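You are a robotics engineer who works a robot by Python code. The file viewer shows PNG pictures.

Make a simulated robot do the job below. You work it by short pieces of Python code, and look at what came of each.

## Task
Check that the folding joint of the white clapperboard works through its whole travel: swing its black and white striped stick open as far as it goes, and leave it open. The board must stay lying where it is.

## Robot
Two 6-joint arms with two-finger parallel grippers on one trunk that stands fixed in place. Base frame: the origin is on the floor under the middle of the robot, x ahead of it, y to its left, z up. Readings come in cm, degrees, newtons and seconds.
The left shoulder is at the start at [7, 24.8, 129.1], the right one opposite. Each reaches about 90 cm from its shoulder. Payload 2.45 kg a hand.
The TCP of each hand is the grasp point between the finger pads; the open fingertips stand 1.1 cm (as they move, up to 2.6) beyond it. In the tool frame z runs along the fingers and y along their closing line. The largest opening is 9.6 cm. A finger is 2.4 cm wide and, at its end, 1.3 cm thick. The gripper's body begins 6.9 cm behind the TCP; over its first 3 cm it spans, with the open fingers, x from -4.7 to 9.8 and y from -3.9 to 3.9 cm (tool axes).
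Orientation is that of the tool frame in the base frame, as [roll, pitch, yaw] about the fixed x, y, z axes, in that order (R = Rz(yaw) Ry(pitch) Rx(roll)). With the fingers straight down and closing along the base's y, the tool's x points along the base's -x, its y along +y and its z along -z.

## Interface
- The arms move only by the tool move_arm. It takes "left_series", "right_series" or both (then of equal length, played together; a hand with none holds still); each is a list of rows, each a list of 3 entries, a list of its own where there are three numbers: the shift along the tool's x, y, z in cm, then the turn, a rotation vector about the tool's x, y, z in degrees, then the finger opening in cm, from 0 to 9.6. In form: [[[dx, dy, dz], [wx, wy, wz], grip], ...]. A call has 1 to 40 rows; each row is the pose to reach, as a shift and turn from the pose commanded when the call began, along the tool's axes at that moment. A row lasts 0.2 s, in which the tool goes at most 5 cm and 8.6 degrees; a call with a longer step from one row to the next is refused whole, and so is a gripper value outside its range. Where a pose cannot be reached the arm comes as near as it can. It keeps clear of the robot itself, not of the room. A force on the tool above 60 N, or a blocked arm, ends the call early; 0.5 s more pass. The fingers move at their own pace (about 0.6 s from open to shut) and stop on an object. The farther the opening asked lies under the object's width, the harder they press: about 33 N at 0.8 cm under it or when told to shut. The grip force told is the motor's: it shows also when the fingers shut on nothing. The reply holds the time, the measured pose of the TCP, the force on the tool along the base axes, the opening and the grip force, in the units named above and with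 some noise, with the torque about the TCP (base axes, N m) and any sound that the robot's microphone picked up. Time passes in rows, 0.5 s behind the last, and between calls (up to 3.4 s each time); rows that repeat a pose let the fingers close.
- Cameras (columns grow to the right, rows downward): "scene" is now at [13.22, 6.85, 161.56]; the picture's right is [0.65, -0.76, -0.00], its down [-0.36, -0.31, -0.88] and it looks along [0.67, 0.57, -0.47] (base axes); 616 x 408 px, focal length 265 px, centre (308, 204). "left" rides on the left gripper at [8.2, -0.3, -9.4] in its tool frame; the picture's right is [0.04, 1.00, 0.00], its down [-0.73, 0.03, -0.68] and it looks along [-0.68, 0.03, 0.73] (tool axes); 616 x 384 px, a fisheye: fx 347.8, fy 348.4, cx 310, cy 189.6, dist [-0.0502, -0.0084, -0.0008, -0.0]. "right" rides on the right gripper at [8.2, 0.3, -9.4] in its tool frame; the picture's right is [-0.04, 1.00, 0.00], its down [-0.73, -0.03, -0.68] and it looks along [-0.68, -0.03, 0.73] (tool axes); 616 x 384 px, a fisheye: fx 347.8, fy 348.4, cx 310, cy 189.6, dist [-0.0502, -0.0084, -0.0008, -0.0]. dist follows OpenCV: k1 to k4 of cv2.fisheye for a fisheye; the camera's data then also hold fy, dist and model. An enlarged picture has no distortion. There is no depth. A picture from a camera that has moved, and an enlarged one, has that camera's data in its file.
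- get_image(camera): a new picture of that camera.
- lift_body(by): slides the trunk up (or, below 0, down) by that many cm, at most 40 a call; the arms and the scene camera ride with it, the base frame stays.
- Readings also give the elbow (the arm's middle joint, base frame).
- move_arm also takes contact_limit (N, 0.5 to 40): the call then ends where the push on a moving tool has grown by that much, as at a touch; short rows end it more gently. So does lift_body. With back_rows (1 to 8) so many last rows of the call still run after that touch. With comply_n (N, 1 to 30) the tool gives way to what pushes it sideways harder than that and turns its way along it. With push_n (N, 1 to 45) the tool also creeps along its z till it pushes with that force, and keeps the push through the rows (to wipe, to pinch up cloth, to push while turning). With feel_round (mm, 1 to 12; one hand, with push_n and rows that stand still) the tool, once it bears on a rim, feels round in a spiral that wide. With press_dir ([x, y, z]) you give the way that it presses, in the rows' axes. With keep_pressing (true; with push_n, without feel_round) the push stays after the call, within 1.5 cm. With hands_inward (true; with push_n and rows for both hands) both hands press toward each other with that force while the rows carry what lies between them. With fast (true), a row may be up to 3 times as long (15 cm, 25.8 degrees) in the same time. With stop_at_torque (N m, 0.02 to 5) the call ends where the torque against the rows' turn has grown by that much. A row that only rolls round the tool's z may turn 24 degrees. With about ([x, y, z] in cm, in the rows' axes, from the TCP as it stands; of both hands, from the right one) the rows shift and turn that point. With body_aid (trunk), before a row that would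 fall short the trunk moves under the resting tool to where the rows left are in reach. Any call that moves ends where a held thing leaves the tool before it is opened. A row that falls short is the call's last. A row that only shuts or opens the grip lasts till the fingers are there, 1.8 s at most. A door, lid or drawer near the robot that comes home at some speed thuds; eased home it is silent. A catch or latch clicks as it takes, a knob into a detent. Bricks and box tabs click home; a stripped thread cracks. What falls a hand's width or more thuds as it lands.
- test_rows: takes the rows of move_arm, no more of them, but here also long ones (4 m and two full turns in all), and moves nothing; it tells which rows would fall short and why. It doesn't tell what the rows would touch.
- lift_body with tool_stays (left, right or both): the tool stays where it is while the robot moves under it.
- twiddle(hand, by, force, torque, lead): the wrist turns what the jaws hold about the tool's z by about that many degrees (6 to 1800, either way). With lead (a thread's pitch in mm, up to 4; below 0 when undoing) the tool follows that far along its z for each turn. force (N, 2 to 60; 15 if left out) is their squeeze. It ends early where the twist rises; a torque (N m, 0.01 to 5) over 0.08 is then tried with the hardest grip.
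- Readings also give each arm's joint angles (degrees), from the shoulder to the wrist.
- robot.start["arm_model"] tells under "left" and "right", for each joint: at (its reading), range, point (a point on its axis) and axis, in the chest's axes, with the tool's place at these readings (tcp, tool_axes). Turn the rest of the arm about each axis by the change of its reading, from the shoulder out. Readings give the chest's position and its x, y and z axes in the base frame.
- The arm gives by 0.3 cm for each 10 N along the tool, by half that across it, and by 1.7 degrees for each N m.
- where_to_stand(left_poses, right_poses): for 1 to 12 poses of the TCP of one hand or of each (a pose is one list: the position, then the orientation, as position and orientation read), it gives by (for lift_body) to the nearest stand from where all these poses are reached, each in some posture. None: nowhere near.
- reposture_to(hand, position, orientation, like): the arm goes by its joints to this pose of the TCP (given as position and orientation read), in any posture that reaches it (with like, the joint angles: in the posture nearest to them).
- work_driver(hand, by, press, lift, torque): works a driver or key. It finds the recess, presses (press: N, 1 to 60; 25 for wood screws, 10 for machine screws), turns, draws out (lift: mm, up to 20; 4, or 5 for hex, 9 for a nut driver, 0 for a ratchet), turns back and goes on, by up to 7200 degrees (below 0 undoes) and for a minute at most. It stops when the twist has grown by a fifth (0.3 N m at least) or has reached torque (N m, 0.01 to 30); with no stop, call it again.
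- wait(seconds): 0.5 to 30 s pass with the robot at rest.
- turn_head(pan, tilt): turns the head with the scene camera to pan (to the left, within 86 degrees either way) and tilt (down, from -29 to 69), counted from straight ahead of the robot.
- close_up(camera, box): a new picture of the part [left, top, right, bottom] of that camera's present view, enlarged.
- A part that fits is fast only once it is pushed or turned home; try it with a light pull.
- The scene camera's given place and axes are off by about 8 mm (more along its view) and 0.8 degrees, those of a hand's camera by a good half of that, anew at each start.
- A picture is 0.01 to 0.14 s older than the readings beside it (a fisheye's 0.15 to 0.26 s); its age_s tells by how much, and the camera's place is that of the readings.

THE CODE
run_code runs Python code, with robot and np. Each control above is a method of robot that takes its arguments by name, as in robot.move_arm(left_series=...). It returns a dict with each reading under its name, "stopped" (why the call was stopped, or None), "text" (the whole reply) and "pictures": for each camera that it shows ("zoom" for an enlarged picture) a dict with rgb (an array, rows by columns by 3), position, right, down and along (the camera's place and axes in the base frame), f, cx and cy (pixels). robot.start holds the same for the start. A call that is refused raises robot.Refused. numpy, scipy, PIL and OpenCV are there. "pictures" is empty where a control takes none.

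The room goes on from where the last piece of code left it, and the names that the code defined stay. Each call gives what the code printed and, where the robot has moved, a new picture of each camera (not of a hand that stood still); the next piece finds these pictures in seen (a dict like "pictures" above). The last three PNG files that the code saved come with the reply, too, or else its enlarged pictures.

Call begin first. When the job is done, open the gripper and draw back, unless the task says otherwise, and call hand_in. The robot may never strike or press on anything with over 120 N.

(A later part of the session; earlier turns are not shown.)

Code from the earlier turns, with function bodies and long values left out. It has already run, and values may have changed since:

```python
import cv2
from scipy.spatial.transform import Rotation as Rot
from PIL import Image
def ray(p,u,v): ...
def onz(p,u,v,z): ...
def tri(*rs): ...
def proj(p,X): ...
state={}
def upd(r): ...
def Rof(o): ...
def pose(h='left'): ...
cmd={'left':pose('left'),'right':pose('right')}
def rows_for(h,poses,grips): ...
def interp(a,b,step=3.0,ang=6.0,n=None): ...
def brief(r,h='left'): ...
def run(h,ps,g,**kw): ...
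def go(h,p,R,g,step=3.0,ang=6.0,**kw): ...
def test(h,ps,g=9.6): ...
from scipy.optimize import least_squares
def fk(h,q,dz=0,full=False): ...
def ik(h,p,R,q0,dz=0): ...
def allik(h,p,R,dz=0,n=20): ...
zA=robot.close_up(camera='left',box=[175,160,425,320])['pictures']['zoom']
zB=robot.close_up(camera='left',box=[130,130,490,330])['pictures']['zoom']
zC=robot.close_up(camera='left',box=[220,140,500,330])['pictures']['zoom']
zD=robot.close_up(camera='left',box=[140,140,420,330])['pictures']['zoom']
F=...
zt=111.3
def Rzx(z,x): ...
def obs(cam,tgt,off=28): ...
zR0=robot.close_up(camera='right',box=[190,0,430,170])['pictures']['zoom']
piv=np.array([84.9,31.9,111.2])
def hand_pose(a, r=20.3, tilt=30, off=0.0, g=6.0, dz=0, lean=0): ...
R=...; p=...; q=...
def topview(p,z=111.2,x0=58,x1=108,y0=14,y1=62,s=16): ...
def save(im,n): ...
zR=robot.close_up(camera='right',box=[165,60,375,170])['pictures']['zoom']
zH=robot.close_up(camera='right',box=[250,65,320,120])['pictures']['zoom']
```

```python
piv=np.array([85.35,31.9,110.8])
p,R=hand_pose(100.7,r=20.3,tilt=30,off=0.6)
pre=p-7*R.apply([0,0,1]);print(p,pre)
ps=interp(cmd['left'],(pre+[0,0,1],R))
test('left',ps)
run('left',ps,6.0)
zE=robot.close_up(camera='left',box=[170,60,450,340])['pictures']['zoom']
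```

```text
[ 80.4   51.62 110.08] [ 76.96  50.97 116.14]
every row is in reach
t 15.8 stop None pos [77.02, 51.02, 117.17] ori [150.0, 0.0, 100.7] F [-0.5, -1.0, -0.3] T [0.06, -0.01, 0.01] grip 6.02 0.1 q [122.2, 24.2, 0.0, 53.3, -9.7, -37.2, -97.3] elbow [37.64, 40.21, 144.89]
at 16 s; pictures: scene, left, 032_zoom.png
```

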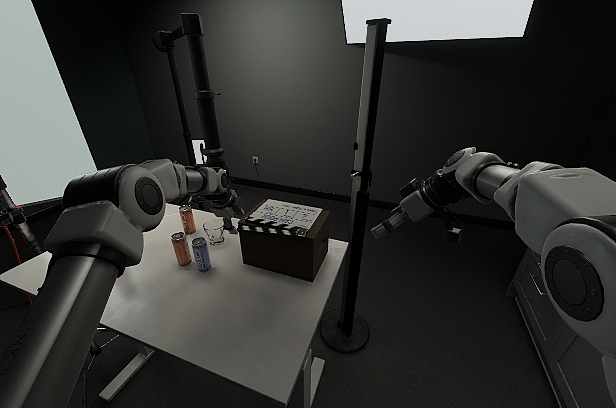

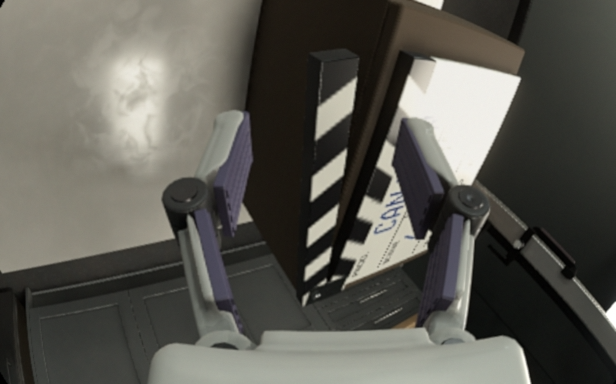

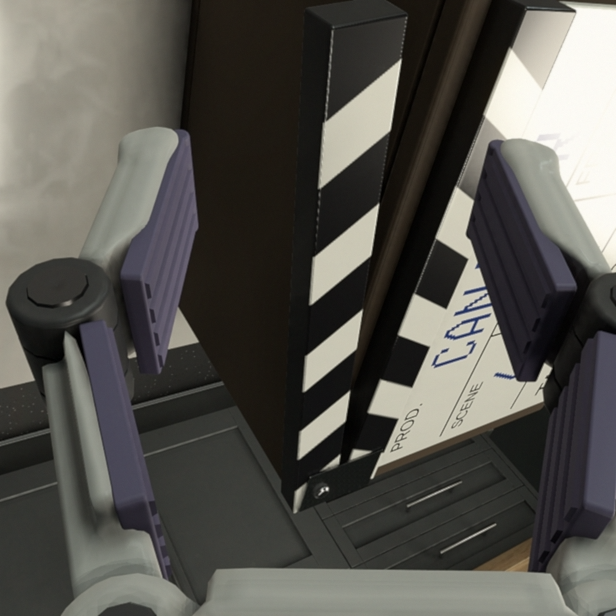

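```python
F={
'pivot':[(zA,82,271),(zC,146,312),(zE,321,490),(zR0,267,352)],
's5 outer L':[(zA,424,217),(zB,427,250),(zD,326,246),(zE,319,190)],
's4 outer L':[(zA,327,226),(zB,343,258),(zC,425,264),(zD,217,255),(zE,309,307)],
's3 outer L':[(zA,232,236),(zB,259,267),(zC,317,274),(zE,303,393)],
's4 inner R':[(zA,402,251),(zB,407,281),(zD,307,284),(zE,379,205)],
's3 inner R':[(zA,308,260),(zB,328,288),(zC,397,298),(zD,202,294),(zE,363,309)],
's5 inner R':[(zA,498,242),(zB,490,273),(zD,414,275),(zE,402,59)],
'tip inner top':[(zA,522,239),(zD,441,273),(zE,406,15)],
'tip outer top':[(zA,523,208),(zD,440,237),(zE,331,27),(zR0,424,438)],
'tip outer bot':[(zA,518,191),(zD,436,214),(zE,305,9)],
'bar tip top':[(zA,510,293),(zB,496,318),(zD,439,331),(zE,526,9)],
'board far L':[(zA,461,451),(zB,436,441),(zD,415,486),(zR0,175,471)],
'board far R':[(zA,119,446),(zB,163,438),(zC,131,476)],
'box bot L':[(zA,503,62),(zB,465,132),(zC,501,90),(zD,465,82)],
'box bot R':[(zA,97,50),(zB,146,123),(zC,100,79),(zD,44,68)],
}
def corr(p,e):
    M=np.c_[p['right'],p['down'],p['along']];q=dict(p)
    q['position']=p['position']+M@e[:3];M2=M@Rot.from_rotvec(np.radians(e[3:6])).as_matrix()
    q['right'],q['down'],q['along']=M2.T;return q
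def solve(e):
    out={};res=[]
    for k,v in F.items():
        rs=[ray(corr(p,e[6:] if p is zR0 else e[:6]),u,w) for p,u,w in v]
        x,_=tri(*rs);out[k]=x
        for o,d in rs: res+=list(np.cross(x-o,d)/0.08)
    return out,np.r_[res,e/0.35]
s=least_squares(lambda e:solve(e)[1],np.zeros(12));E=s.x;print(E,np.sqrt(np.mean(s.fun**2)))
P3=solve(E)[0];P0=solve(E*0)[0]
for k in P3: print(k,P3[k],P0[k])
```

```text
[-0.51 -0.05 -0.1  -0.82 -0.    0.52  0.26 -0.02 -0.25 -0.65  0.22 -0.01] 0.5909315095719884
pivot [ 84.85  31.47 111.97] [ 85.35  31.83 111.37]
s5 outer L [ 80.76  48.75 111.57] [ 80.65  49.23 111.37]
s4 outer L [ 81.45  44.04 111.61] [ 81.38  44.55 111.34]
s3 outer L [ 82.28  39.31 111.64] [ 82.31  39.83 111.32]
s4 inner R [ 83.11  47.93 111.76] [ 82.98  48.44 111.55]
s3 inner R [ 83.84  43.25 111.78] [ 83.75  43.79 111.49]
s5 inner R [ 82.4   52.69 111.68] [ 82.19  53.15 111.51]
tip inner top [ 82.02  53.86 111.79] [ 81.88  54.31 111.64]
tip outer top [ 79.93  53.54 111.62] [ 80.4   53.98 110.82]
tip outer bot [ 79.88  53.5  110.42] [ 79.89  53.93 110.1 ]
bar tip top [ 86.35  54.13 111.83] [ 85.97  54.59 111.71]
board far L [104.57  54.23 111.56] [105.6   55.17 110.25]
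board far R [104.37  30.28 111.5 ] [104.1   30.98 110.93]
box bot L [86.45 57.52 89.7 ] [85.86 57.96 89.12]
box bot R [86.27 27.25 89.79] [85.86 27.65 89.45]
at 16 s; pictures: none, as the robot has not moved
```

```python
pp,RR=pose('left')
for nm,cam in [('raw',zE),('corr',corr(zE,E[:6]))]:
    for uv,yy in [((189,133),-3.0),((198,228),-3.0),((491,143),3.0),((467,234),3.0)]:
        o,d=ray(cam,*uv);o=RR.inv().apply(o-pp);d=RR.inv().apply(d)
        print(nm,uv,'at y',o+d*(yy-o[1])/d[1],'at z2',o+d*(2.0-o[2])/d[2])
for k in ['tip inner top','bar tip top','s4 inner R','s5 inner R']:
    print(k,RR.inv().apply(P3[k]-pp),RR.inv().apply(P0[k]-pp))
```

```text
raw (189, 133) at y [-0.53 -3.    5.76] at z2 [ 1.69 -2.32  2.  ]
raw (198, 228) at y [-3.67 -3.    5.78] at z2 [-0.65 -2.32  2.  ]
raw (491, 143) at y [2.74 3.   0.26] at z2 [1.71 3.59 2.  ]
raw (467, 234) at y [0.8  3.   0.26] at z2 [-0.58  3.59  2.  ]
corr (189, 133) at y [ 0.97 -3.    2.97] at z2 [ 1.56 -2.83  2.  ]
corr (198, 228) at y [-1.54 -3.    2.86] at z2 [-0.84 -2.84  2.  ]
corr (491, 143) at y [1.8  3.   1.54] at z2 [1.52 3.16 2.  ]
corr (467, 234) at y [-0.47  3.    1.55] at z2 [-0.83  3.15  2.  ]
tip inner top [1.86 2.02 7.38] [2.33 1.89 7.48]
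bar tip top [1.32 5.78 9.5 ] [1.85 5.46 9.46]
s4 inner R [-4.16  1.98  7.4 ] [-3.64  1.84  7.55]
s5 inner R [0.64 2.1  7.55] [1.13 1.91 7.64]
at 16 s; pictures: none, as the robot has not moved
```

```python
piv=np.array([84.85,31.47,111.7])
def hand_pose(a,r=20.3,tilt=30,off=0.0,g=6.0,dz=0,lean=0):
    u=np.array([np.cos(np.radians(a)),np.sin(np.radians(a)),0]);n=np.array([u[1],-u[0],0]);up=np.array([0,0,1.])
    t=np.radians(tilt);z=np.sin(t)*n-np.cos(t)*up;yf=np.cos(t)*n+np.sin(t)*up
    R=Rot.from_rotvec(yf*np.radians(lean))*Rzx(z,u);z=R.apply([0,0,1])
    C=piv+r*u+(0.95+off)*n+up*dz
    return C-g/2*yf-0.9*z,R
p,R=hand_pose(99.6,off=0.8,dz=-0.2)
print(p,RR.inv().apply(p-pp))
go('left',p-3*R.apply([0,0,1]),R,6.0,step=1.5)
go('left',p,R,6.0,step=0.5,contact_limit=3)
zE2=robot.close_up(camera='left',box=[170,60,450,340])['pictures']['zoom']
zR1=robot.close_up(camera='right',box=[165,40,425,190])['pictures']['zoom']
save(zE2['rgb'],'a.png');save(zR1['rgb'][::-1,::-1],'b.png')
```

```text
[ 80.18  51.27 110.78] [-0.34 -0.46  7.11]
t 17.0 stop None pos [78.59, 51.0, 113.4] ori [149.8, 0.3, 99.7] F [0.4, 0.1, 1.6] T [0.01, 0.01, 0.02] grip 6.02 0.2 q [115.3, 23.4, 0.0, 46.7, -3.9, -37.0, -101.9] elbow [39.51, 39.71, 141.05]
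t 19.4 stop None pos [80.29, 51.33, 110.74] ori [149.8, 0.3, 99.7] F [0.2, -0.2, -0.3] T [0.0, -0.04, -0.02] grip 6.02 0.1 q [108.8, 22.7, 0.0, 38.4, 0.0, -39.3, -103.8] elbow [40.64, 39.18, 137.49]
at 19 s; pictures: scene, left, a.png, b.png
```

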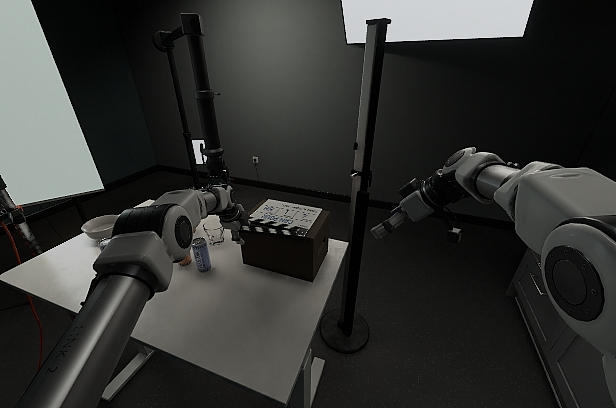

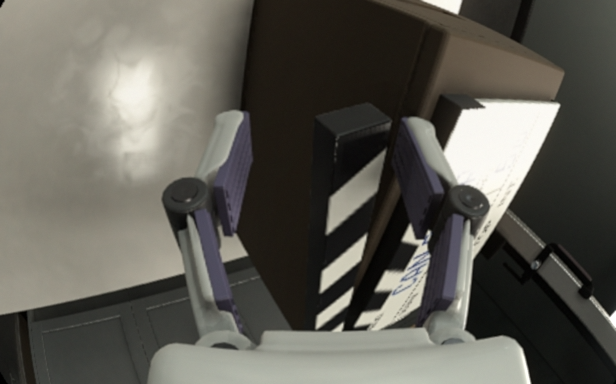

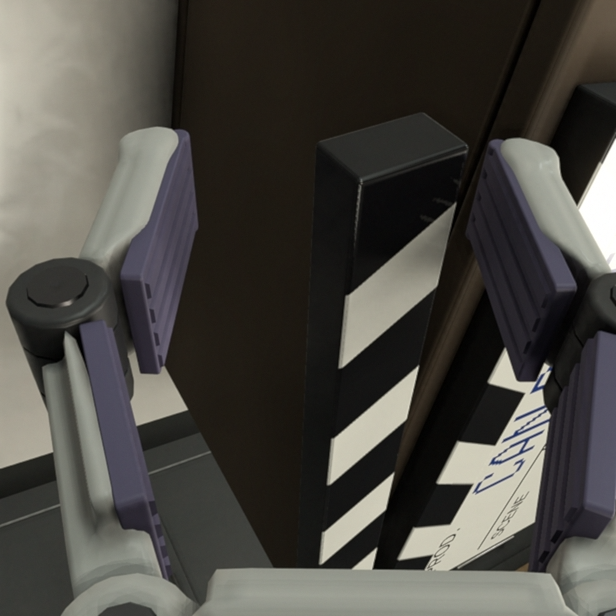

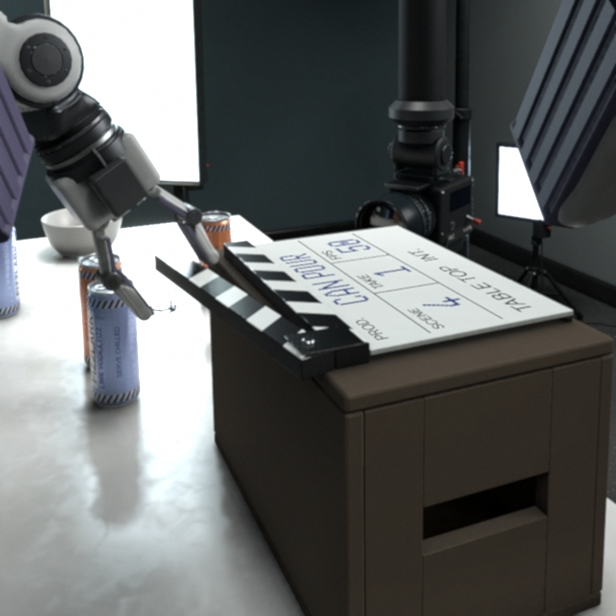

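```python
BOX=[165,40,425,190]
def rshot(box=BOX): return corr(robot.close_up(camera='right',box=box)['pictures']['zoom'],E[6:])
def tv(p,z=111.5): return topview(p,z,x0=58,x1=108,y0=14,y1=62,s=12)
def px(x,y): return int((62-y)*12),int((108-x)*12)
ref=tv(corr(zR1,E[6:]))
def gray(im):
    g=cv2.cvtColor(im,cv2.COLOR_RGB2GRAY).astype('f4');return cv2.GaussianBlur(g,(0,0),1.5)
Wm=np.eye(2,3,dtype='f4')
def track(p):
    global Wm
    im=tv(p);u0,v0=px(104.5,53);u1,v1=px(90,31)
    T=gray(ref)[v0:v1,u0:u1];W=Wm.copy();W[:,2]+=W[:,:2]@[u0,v0]
    cc,W=cv2.findTransformECC(T,gray(im),W,cv2.MOTION_EUCLIDEAN,(3,200,1e-6),None,5)
    W[:,2]-=W[:,:2]@[u0,v0];Wm=W.copy()
    ang=-np.degrees(np.arctan2(W[1,0],W[0,0]));out=[]
    for x,y in [(95,42),piv[:2]]:
        a=np.array(px(x,y),float);d=W[:,:2]@a+W[:,2]-a;out.append(np.array([-d[1],-d[0]])/12)
    print('board: turn %.2f deg'%ang,'centre shift',out[0],'pivot shift',out[1],'cc %.3f'%cc)
    return ang,out[0],out[1],im
def tilt_of(a): return float(np.interp(a,[100,110,120,135,150,165],[30,28,24,15,6,0]))
acur=99.6
def swing(a1,da=1.0,off=0.0,**kw):
    global acur
    n=int(np.ceil(abs(a1-acur)/da))
    ps=[hand_pose(a,tilt=tilt_of(a),off=off,dz=-0.2) for a in np.linspace(acur,a1,n+1)[1:]]
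    r=run('left',ps,6.0,contact_limit=4,**kw);acur=a1;return r
track(rshot())
swing(105,da=0.7,off=0.8)
z=rshot();o=track(z)
save(z['rgb'][::-1,::-1],'a.png');save(np.hstack([ref,o[3]]),'b.png')
```

```text
board: turn 0.02 deg centre shift [-0.01 -0.  ] pivot shift [-0.01 -0.01] cc 0.997
t 21.5 stop None pos [78.34, 50.71, 110.81] ori [150.9, 0.2, 105.3] F [0.3, 1.2, 0.4] T [-0.01, 0.03, 0.01] grip 6.02 0.1 q [114.0, 22.6, 0.0, 48.9, -8.5, -34.4, -92.2] elbow [39.82, 39.28, 140.26]
board: turn 0.47 deg centre shift [0.19 0.11] pivot shift [0.27 0.02] cc 0.995
at 22 s; pictures: scene, left, a.png, b.png
```

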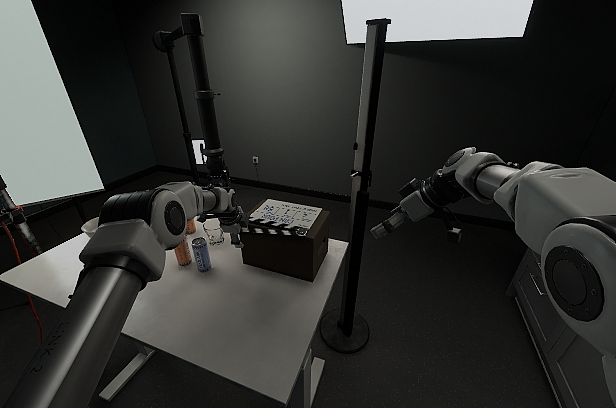

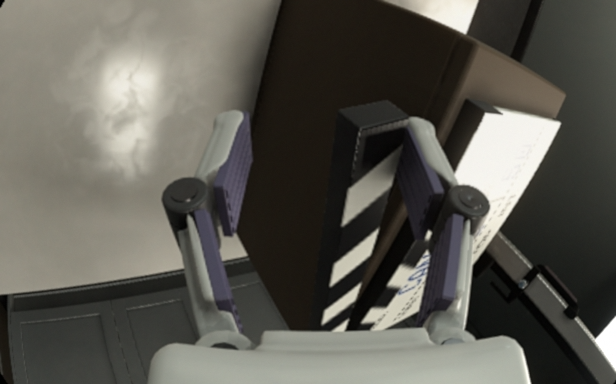

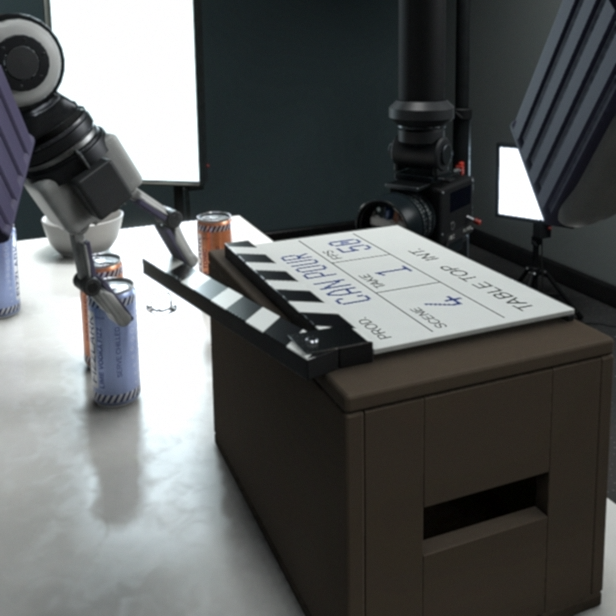

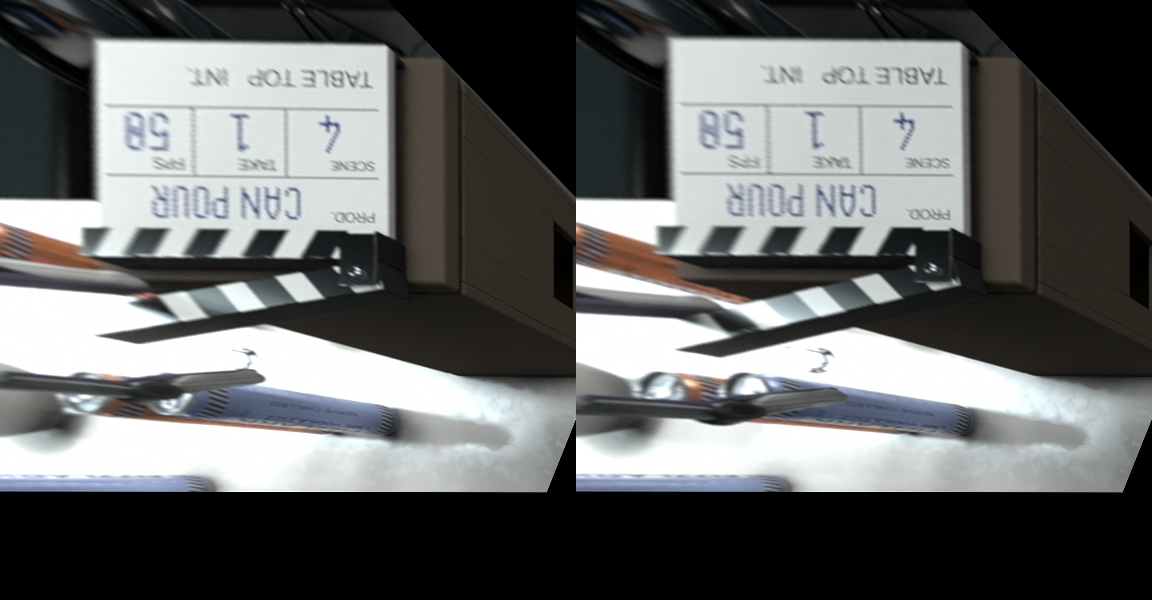

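```python
zH2=robot.close_up(camera='right',box=[250,65,320,120])['pictures']['zoom']
zR2=robot.close_up(camera='right',box=[165,60,375,170])['pictures']['zoom']
zE3=robot.close_up(camera='left',box=[170,60,450,340])['pictures']['zoom']
print(zH['position'],zH2['position'],zH['along'],zH2['along'])
Wm=np.eye(2,3,dtype='f4')
track(corr(zR,E[6:]));track(corr(zR2,E[6:]))
save(np.hstack([zH['rgb'][::-1,::-1],zH2['rgb'][::-1,::-1]]),'a.png')
save(np.hstack([zR['rgb'][::-1,::-1],zR2['rgb'][::-1,::-1]]),'b.png')
save(np.hstack([zE2['rgb'],zE3['rgb']]),'c.png')
brief(upd(robot.wait(seconds=2)))
```

```text
[ 68.51  -7.16 130.82] [ 68.54  -7.14 130.8 ] [ 0.35  0.93 -0.14] [ 0.35  0.93 -0.14]
board: turn 0.06 deg centre shift [0.08 0.13] pivot shift [0.09 0.12] cc 0.993
board: turn 0.47 deg centre shift [0.18 0.1 ] pivot shift [0.27 0.02] cc 0.993
t 23.5 stop None pos [78.35, 50.7, 110.79] ori [150.9, 0.2, 105.3] F [0.1, 0.2, -0.2] T [0.0, -0.01, -0.01] grip 6.02 0.2 q [114.0, 22.6, 0.0, 48.8, -8.5, -34.4, -92.2] elbow [40.14, 39.02, 140.35]
at 24 s; pictures: scene, a.png, b.png, c.png
```

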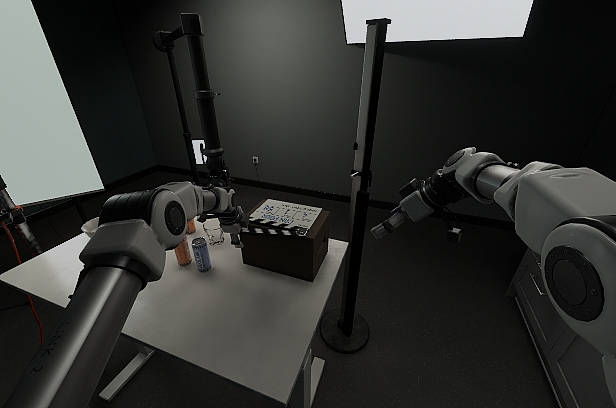

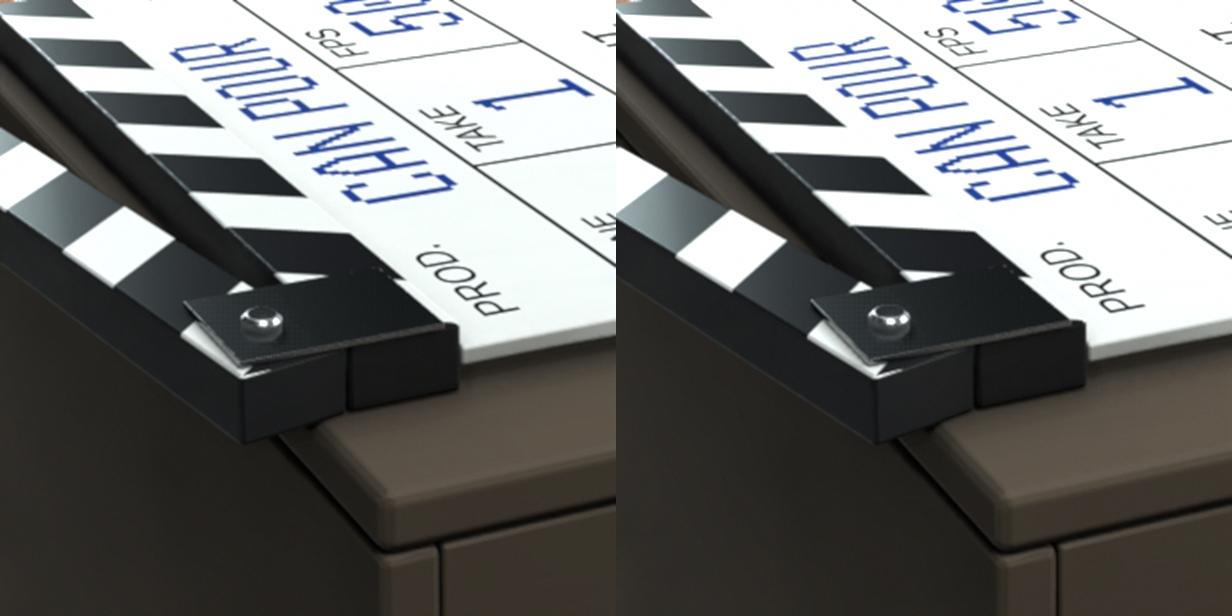

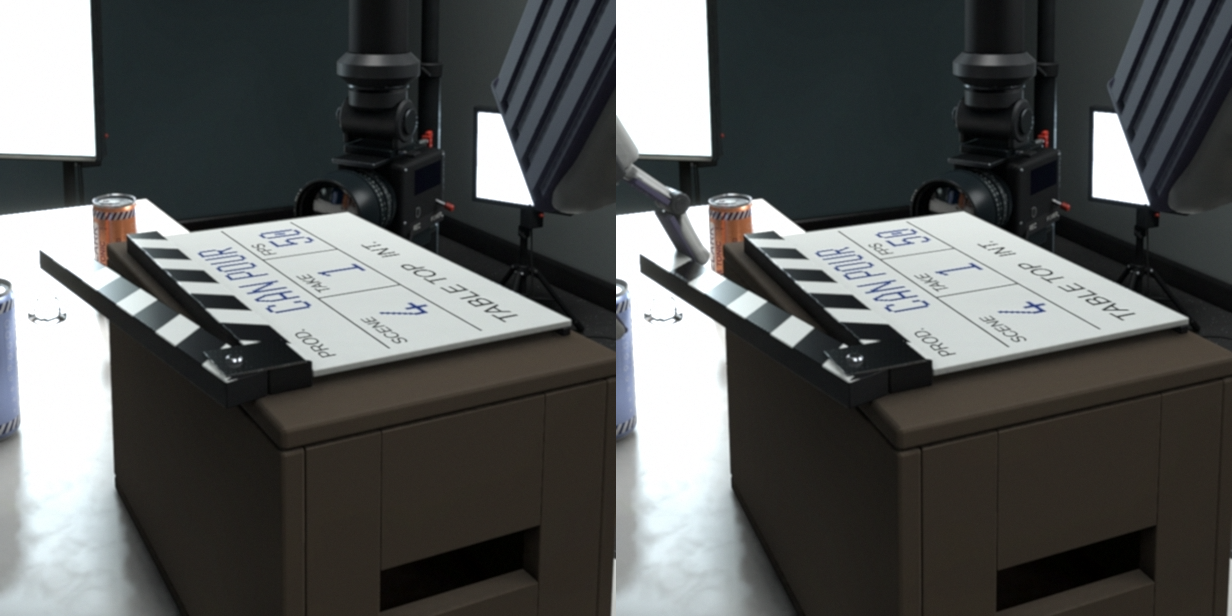

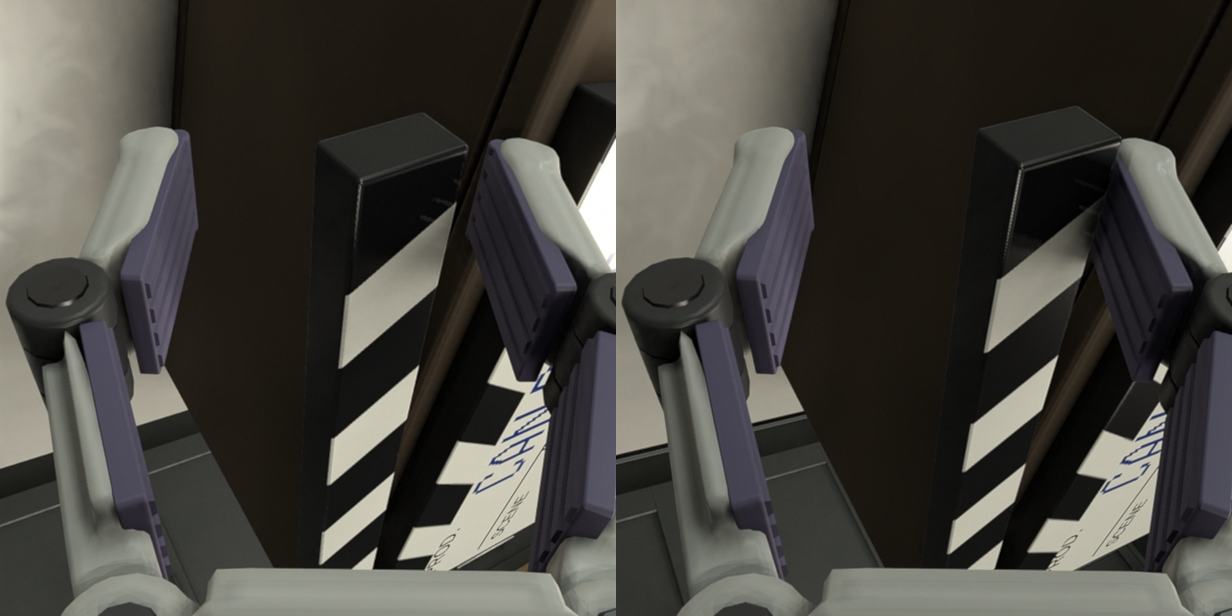

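```python
print('heel',onz(corr(zH2,E[6:]),616-358,616-346,111.7), onz(corr(zH,E[6:]),616-347,616-348,111.7))
piv=np.array([86.2,30.4,111.7])
def hand_pose(a,r=21.4,tilt=30,off=0.0,g=6.0,dz=0,lean=0):
    u=np.array([np.cos(np.radians(a)),np.sin(np.radians(a)),0]);n=np.array([u[1],-u[0],0]);up=np.array([0,0,1.])
    t=np.radians(tilt);z=np.sin(t)*n-np.cos(t)*up;yf=np.cos(t)*n+np.sin(t)*up
    R=Rot.from_rotvec(yf*np.radians(lean))*Rzx(z,u);z=R.apply([0,0,1])
    C=piv+r*u+off*n+up*dz
    return C-g/2*yf-0.9*z,R
pc,Rc=cmd['left'];C=pc+Rc.apply([0,-3,0.9]) if Rc.apply([0,1,0])[0]<0 else pc+Rc.apply([0,3,0.9])
d=C-piv;acur=float(np.degrees(np.arctan2(d[1],d[0])));print(C,acur,np.hypot(*d[:2]))
def tilt_of(a): return float(np.interp(a,[103,110,120,130,140,150],[29,25,19,13,7,0]))
q=np.array(state['left_joint angles'])
for a in [104,107,110,115,120,130,140,150,160,180]:
    p,R=hand_pose(a,tilt=tilt_of(a),dz=-0.2);q,e=ik('left',p,R,q);print(a,p,q,round(e,2))
```

```text
heel [ 86.42  30.28 111.7 ] [ 86.21  30.35 111.7 ]
[ 81.29  51.53 111.5 ] 103.09039453718434 21.694994800700275
104 [ 78.05  50.42 110.86] [112.95  22.45   0.    47.13  -7.21 -36.08 -94.2 ] 0.0
107 [ 76.99  49.96 110.96] [114.81  22.11   0.    50.42 -11.18 -36.34 -87.92] 0.0
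110 [ 75.97  49.45 111.05] [116.41  21.72   0.    53.23 -14.5  -37.03 -82.02] 0.0
115 [ 74.33  48.48 111.21] [118.57  20.97   0.    56.88 -18.37 -39.12 -73.34] 0.0
120 [ 72.79  47.37 111.37] [120.3   20.15   0.    59.76 -20.45 -41.67 -65.92] 0.0
130 [ 70.05  44.78 111.7 ] [122.83  18.39   0.    63.87 -20.53 -47.15 -53.95] 0.0
140 [ 67.82  41.79 112.03] [124.51  16.65   0.    66.59 -17.02 -52.14 -44.35] 0.0
150 [ 66.17  38.5  112.4 ] [125.36  15.28   0.    67.73 -10.41 -57.   -36.85] 0.0
160 [ 65.06  34.9  112.4 ] [127.73  11.9    0.    73.74  -8.96 -53.63 -24.13] 0.0
180 [ 64.8  27.4 112.4] [128.69   3.21   0.    77.12  -2.52 -51.45  -0.93] 0.0
at 24 s; pictures: none, as the robot has not moved
```

```python
def swing(a1,da=0.8,off=0.0,dz=-0.2,**kw):
    global acur
    n=int(np.ceil(abs(a1-acur)/da))
    ps=[hand_pose(a,r=21.6,tilt=tilt_of(a),off=off,dz=dz) for a in np.linspace(acur,a1,n+1)[1:]]
    r=run('left',ps,6.0,contact_limit=4,**kw);acur=a1;return r
last=track(rshot())
def steps(angs,lim=0.7):
    global last,z
    for a in angs:
        print('--',a);r=swing(a);z=rshot();o=track(z)
        moved=abs(o[0]-last[0])>lim or np.linalg.norm(o[1]-last[1])>0.3
        last=o
        if moved or r['stopped']: break
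    save(z['rgb'][::-1,::-1],'a.png');save(np.hstack([ref,last[3]]),'b.png')
steps([106,110,114,118])
```

```text
board: turn 0.44 deg centre shift [0.17 0.09] pivot shift [0.26 0.03] cc 0.995
-- 106
t 25.0 stop None pos [77.28, 50.23, 110.87] ori [152.8, 0.2, 105.8] F [-0.7, 0.2, 0.6] T [-0.01, -0.01, 0.01] grip 6.02 0.1 q [115.7, 22.6, 0.0, 51.7, -10.8, -35.1, -89.7] elbow [39.86, 38.83, 141.31]
board: turn 0.83 deg centre shift [0.3  0.15] pivot shift [0.47 0.02] cc 0.995
-- 110
t 26.4 stop None pos [75.76, 49.54, 110.96] ori [154.7, 0.0, 109.8] F [0.2, 0.3, 0.3] T [-0.01, 0.0, -0.02] grip 6.02 0.0 q [118.0, 22.1, 0.0, 55.9, -15.8, -35.4, -81.3] elbow [39.2, 38.85, 142.73]
board: turn 1.28 deg centre shift [0.51 0.36] pivot shift [0.77 0.17] cc 0.995
-- 114
t 28.4 stop None pos [74.53, 48.86, 111.29] ori [157.6, 0.3, 113.7] F [0.0, -0.8, -0.5] T [0.0, 0.02, 0.0] grip 6.02 0.2 q [119.3, 21.4, 0.0, 57.7, -18.1, -38.2, -75.1] elbow [39.06, 38.51, 143.43]
board: turn 1.81 deg centre shift [0.75 0.57] pivot shift [1.12 0.3 ] cc 0.995
at 28 s; pictures: scene, left, a.png, b.png
```

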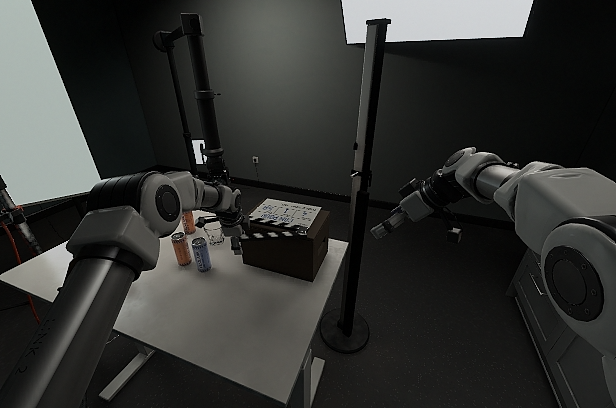

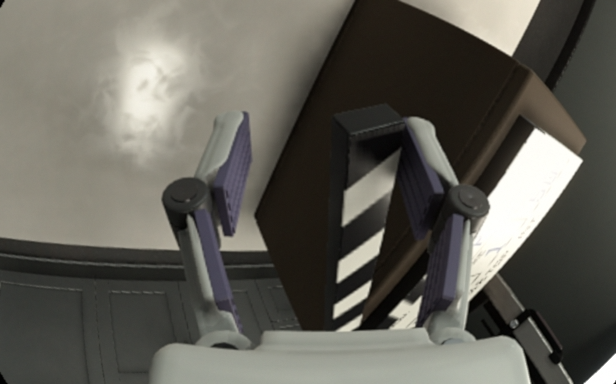

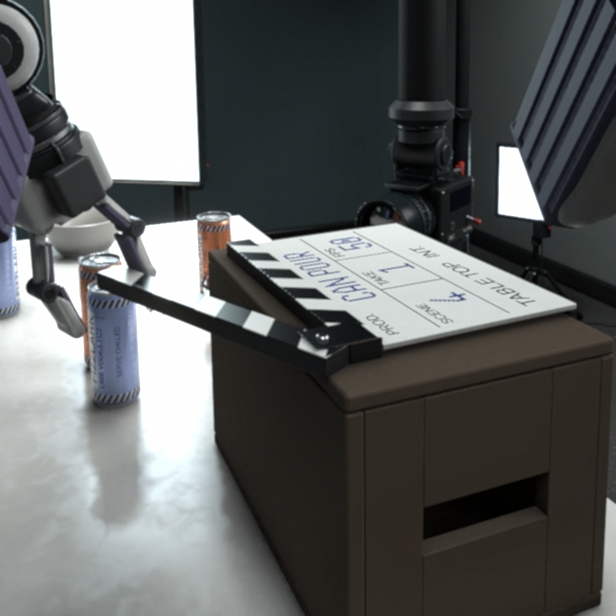

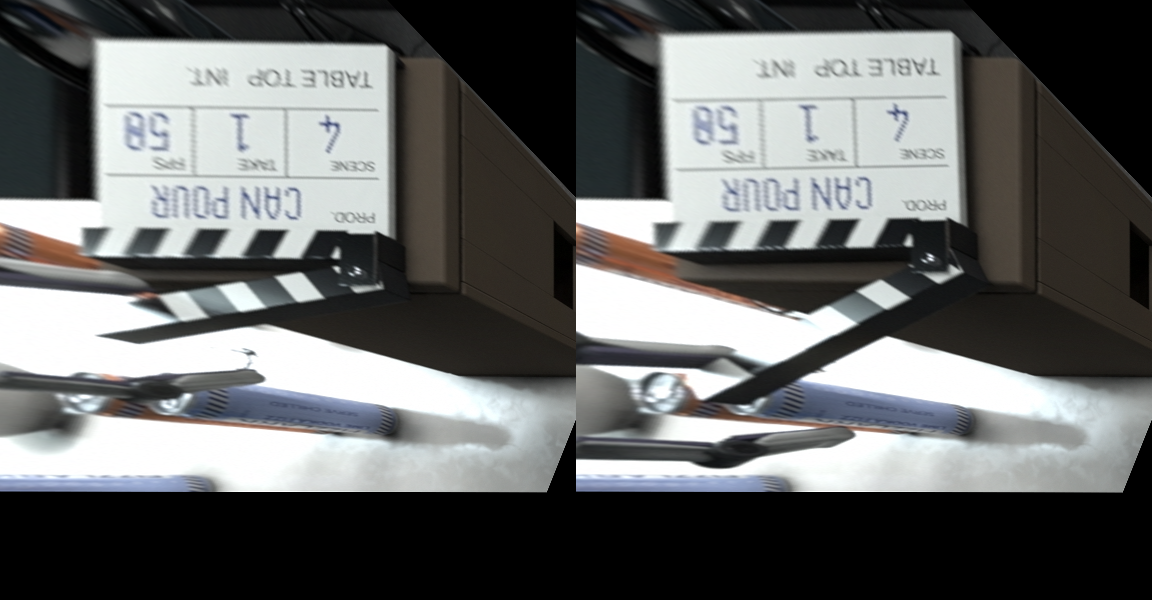

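```python
z1=rshot([345,85,415,145]);z2=rshot([165,70,245,130]);z3=rshot([250,65,320,120])
zE4=robot.close_up(camera='left',box=[290,60,470,240])['pictures']['zoom']
save(np.hstack([z1['rgb'][::-1,::-1],zE4['rgb']]),'a.png')
save(np.hstack([z2['rgb'][::-1,::-1],z3['rgb'][::-1,::-1]]),'b.png')
zS=robot.close_up(camera='scene',box=[225,185,335,260])['pictures']['zoom'];save(zS['rgb'],'c.png')
brief(upd(robot.wait(seconds=3)))
```

```text
t 31.4 stop None pos [74.53, 48.85, 111.28] ori [157.6, 0.3, 113.7] F [0.4, 0.7, -0.2] T [0.0, 0.0, 0.01] grip 6.02 0.1 q [119.3, 21.4, 0.0, 57.7, -18.1, -38.2, -75.1] elbow [39.06, 38.51, 143.43]
at 31 s; pictures: scene, a.png, b.png, c.png
```

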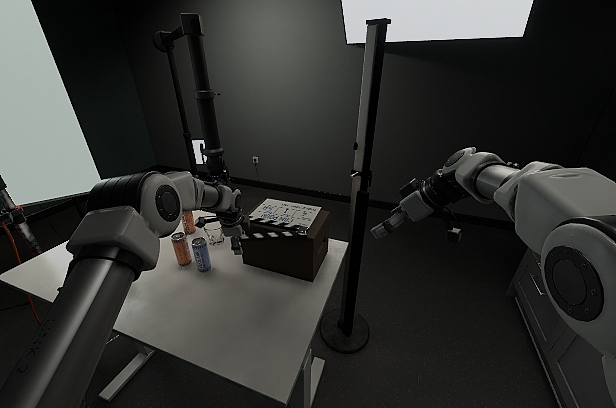

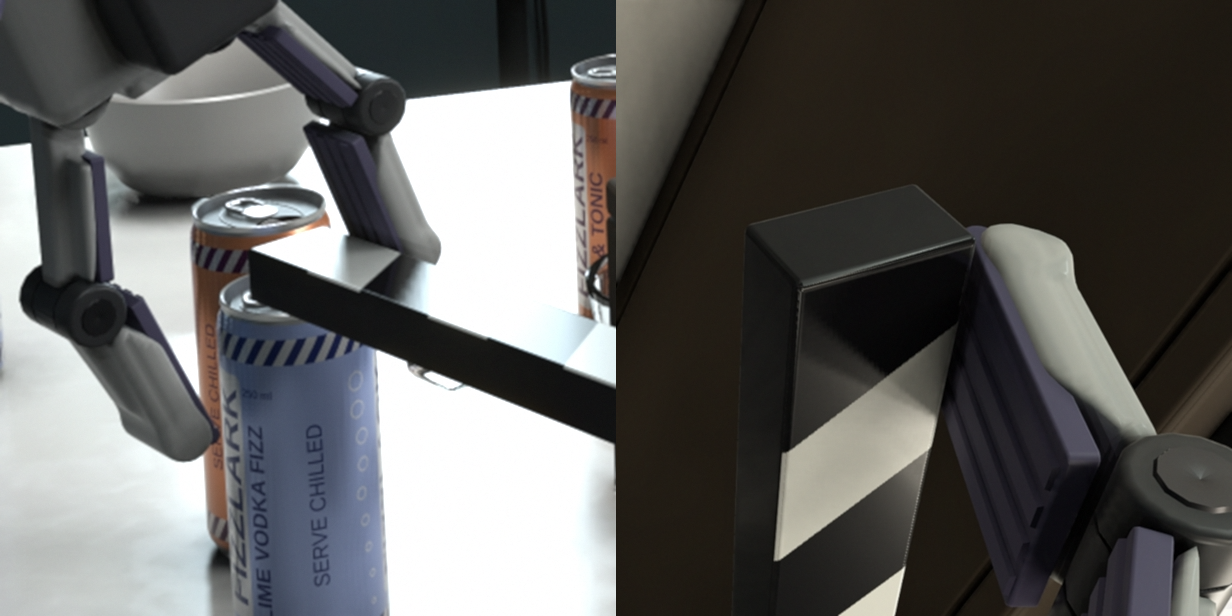

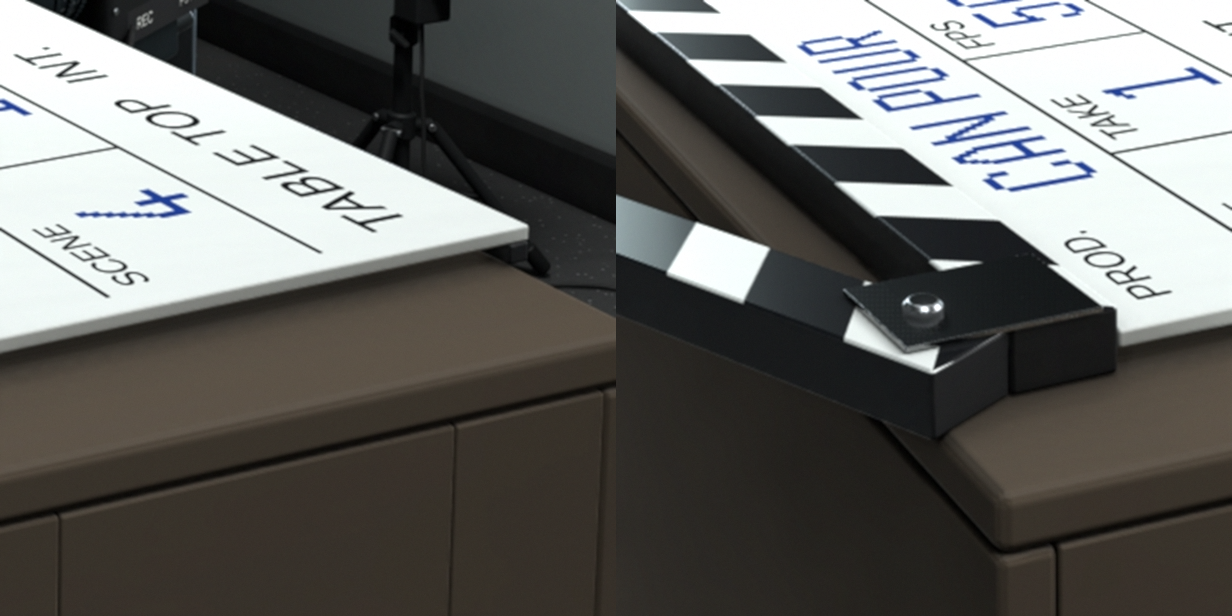

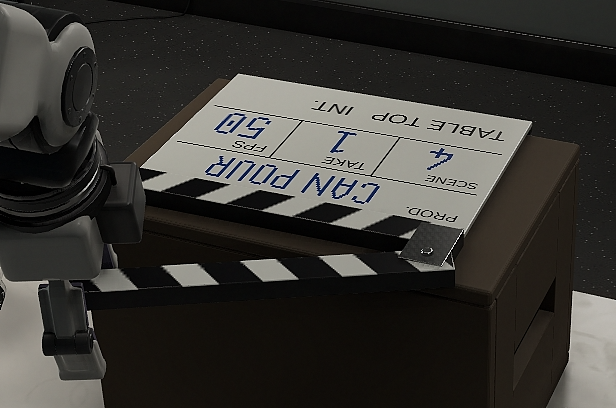

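```python
p,R=hand_pose(114,r=21.6,tilt=tilt_of(114),off=0.5,dz=-0.2)
go('left',p,R,6.0,step=0.15)
z=rshot();last=track(z)
z1b=rshot([345,85,415,145]);z2b=rshot([165,70,245,130]);z3b=rshot([250,65,320,120])
save(np.hstack([z1['rgb'][::-1,::-1],z1b['rgb'][::-1,::-1]]),'a.png')
save(np.hstack([z2['rgb'][::-1,::-1],z2b['rgb'][::-1,::-1]]),'b.png')
save(np.hstack([z3['rgb'][::-1,::-1],z3b['rgb'][::-1,::-1]]),'c.png')
```

```text
t 32.4 stop None pos [74.86, 48.98, 111.21] ori [157.6, 0.2, 113.5] F [-1.0, -0.5, 0.0] T [0.0, -0.01, 0.0] grip 6.02 0.1 q [118.4, 21.3, 0.0, 56.0, -17.2, -39.0, -75.9] elbow [39.46, 38.72, 143.05]
board: turn 1.80 deg centre shift [0.72 0.52] pivot shift [1.09 0.26] cc 0.995
at 32 s; pictures: scene, left, a.png, b.png, c.png
```

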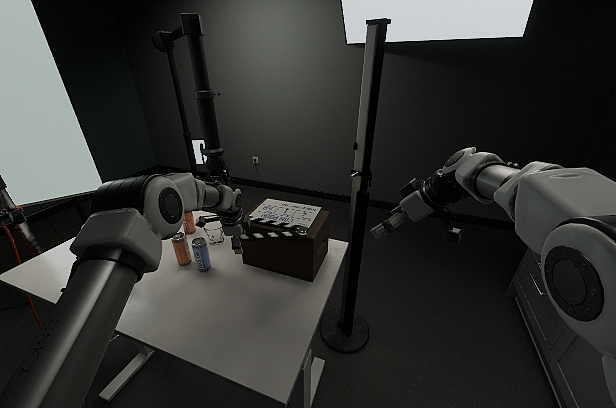

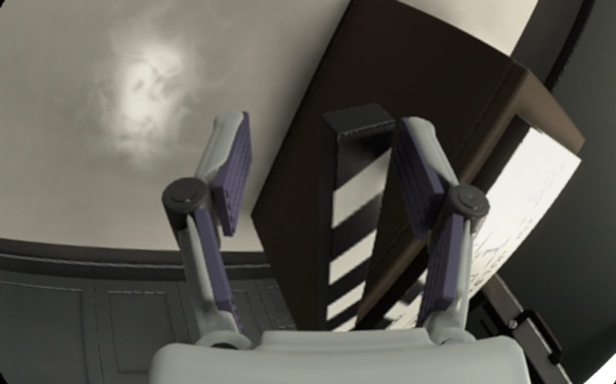

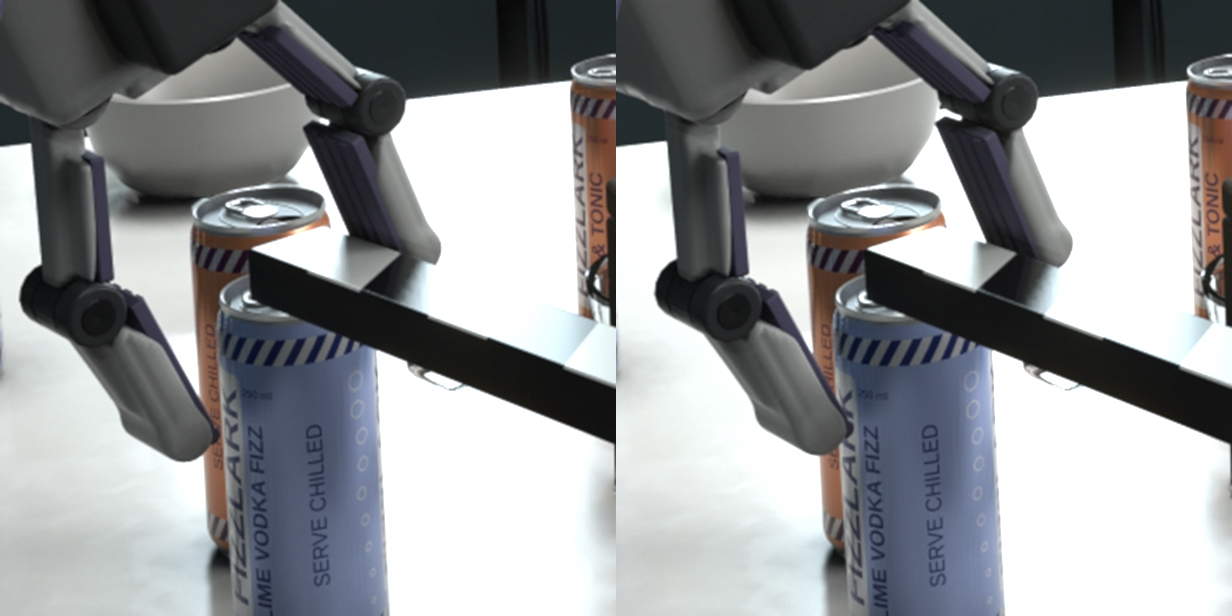

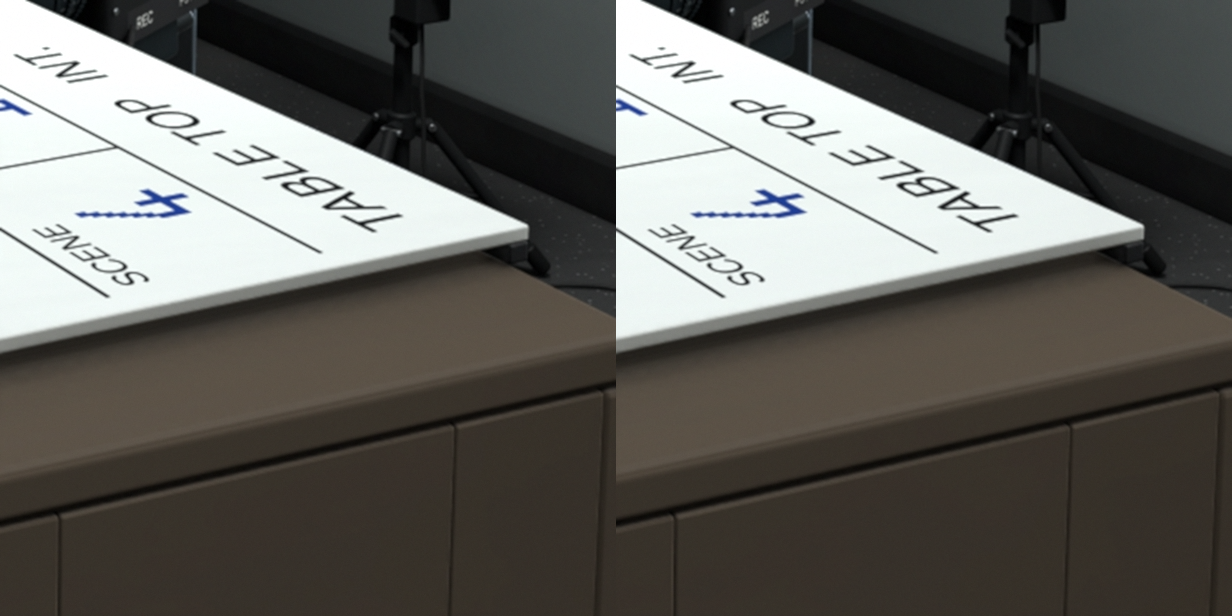

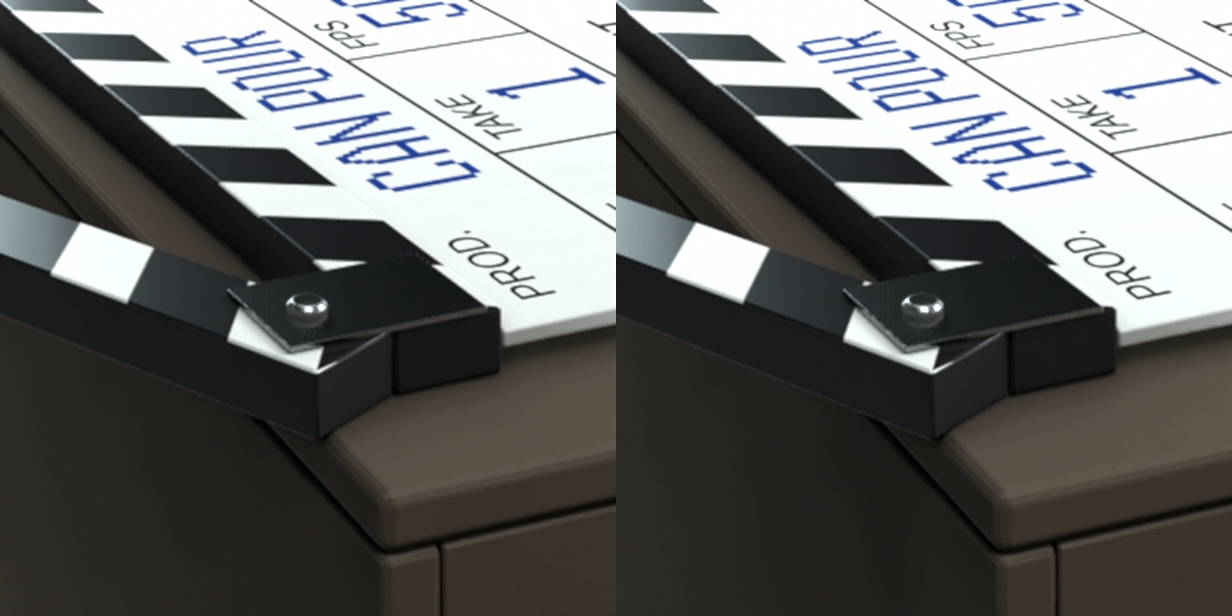

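```python
OBS=cmd['right']
p,R=obs(np.array([74,-6,113.]),[93,35,111],off=28)
ps=interp(cmd['right'],(p,R));print(p);t=test('right',ps)
if 'every row' in t['text']:
    run('right',ps,9.6)
    cam=robot.get_image(camera='right')['pictures']['right']
    c=proj(cam,[96,31,111]);print(c)
    zL=rshot([int(c[0]-70),int(c[1]-45),int(c[0]+70),int(c[1]+45)])
    c=proj(cam,[102,31,111]);zL2=rshot([int(c[0]-35),int(c[1]-30),int(c[0]+35),int(c[1]+30)])
    save(np.hstack([zL['rgb'][::-1,::-1],zL2['rgb'][::-1,::-1]]),'a.png')
```

```text
[ 79.43   5.   115.29]
every row is in reach
t 34.0 stop None pos [79.34, 4.61, 115.31] ori [-180.0, 59.7, -114.8] F [-0.4, 0.8, -0.7] T [-0.01, -0.02, -0.01] grip 9.59 0.1 q [109.0, -12.4, 0.0, 46.6, 77.8, -48.0, -102.2] elbow [42.85, -16.72, 138.12]
[278.95  99.01]
at 34 s; pictures: scene, right, a.png
```

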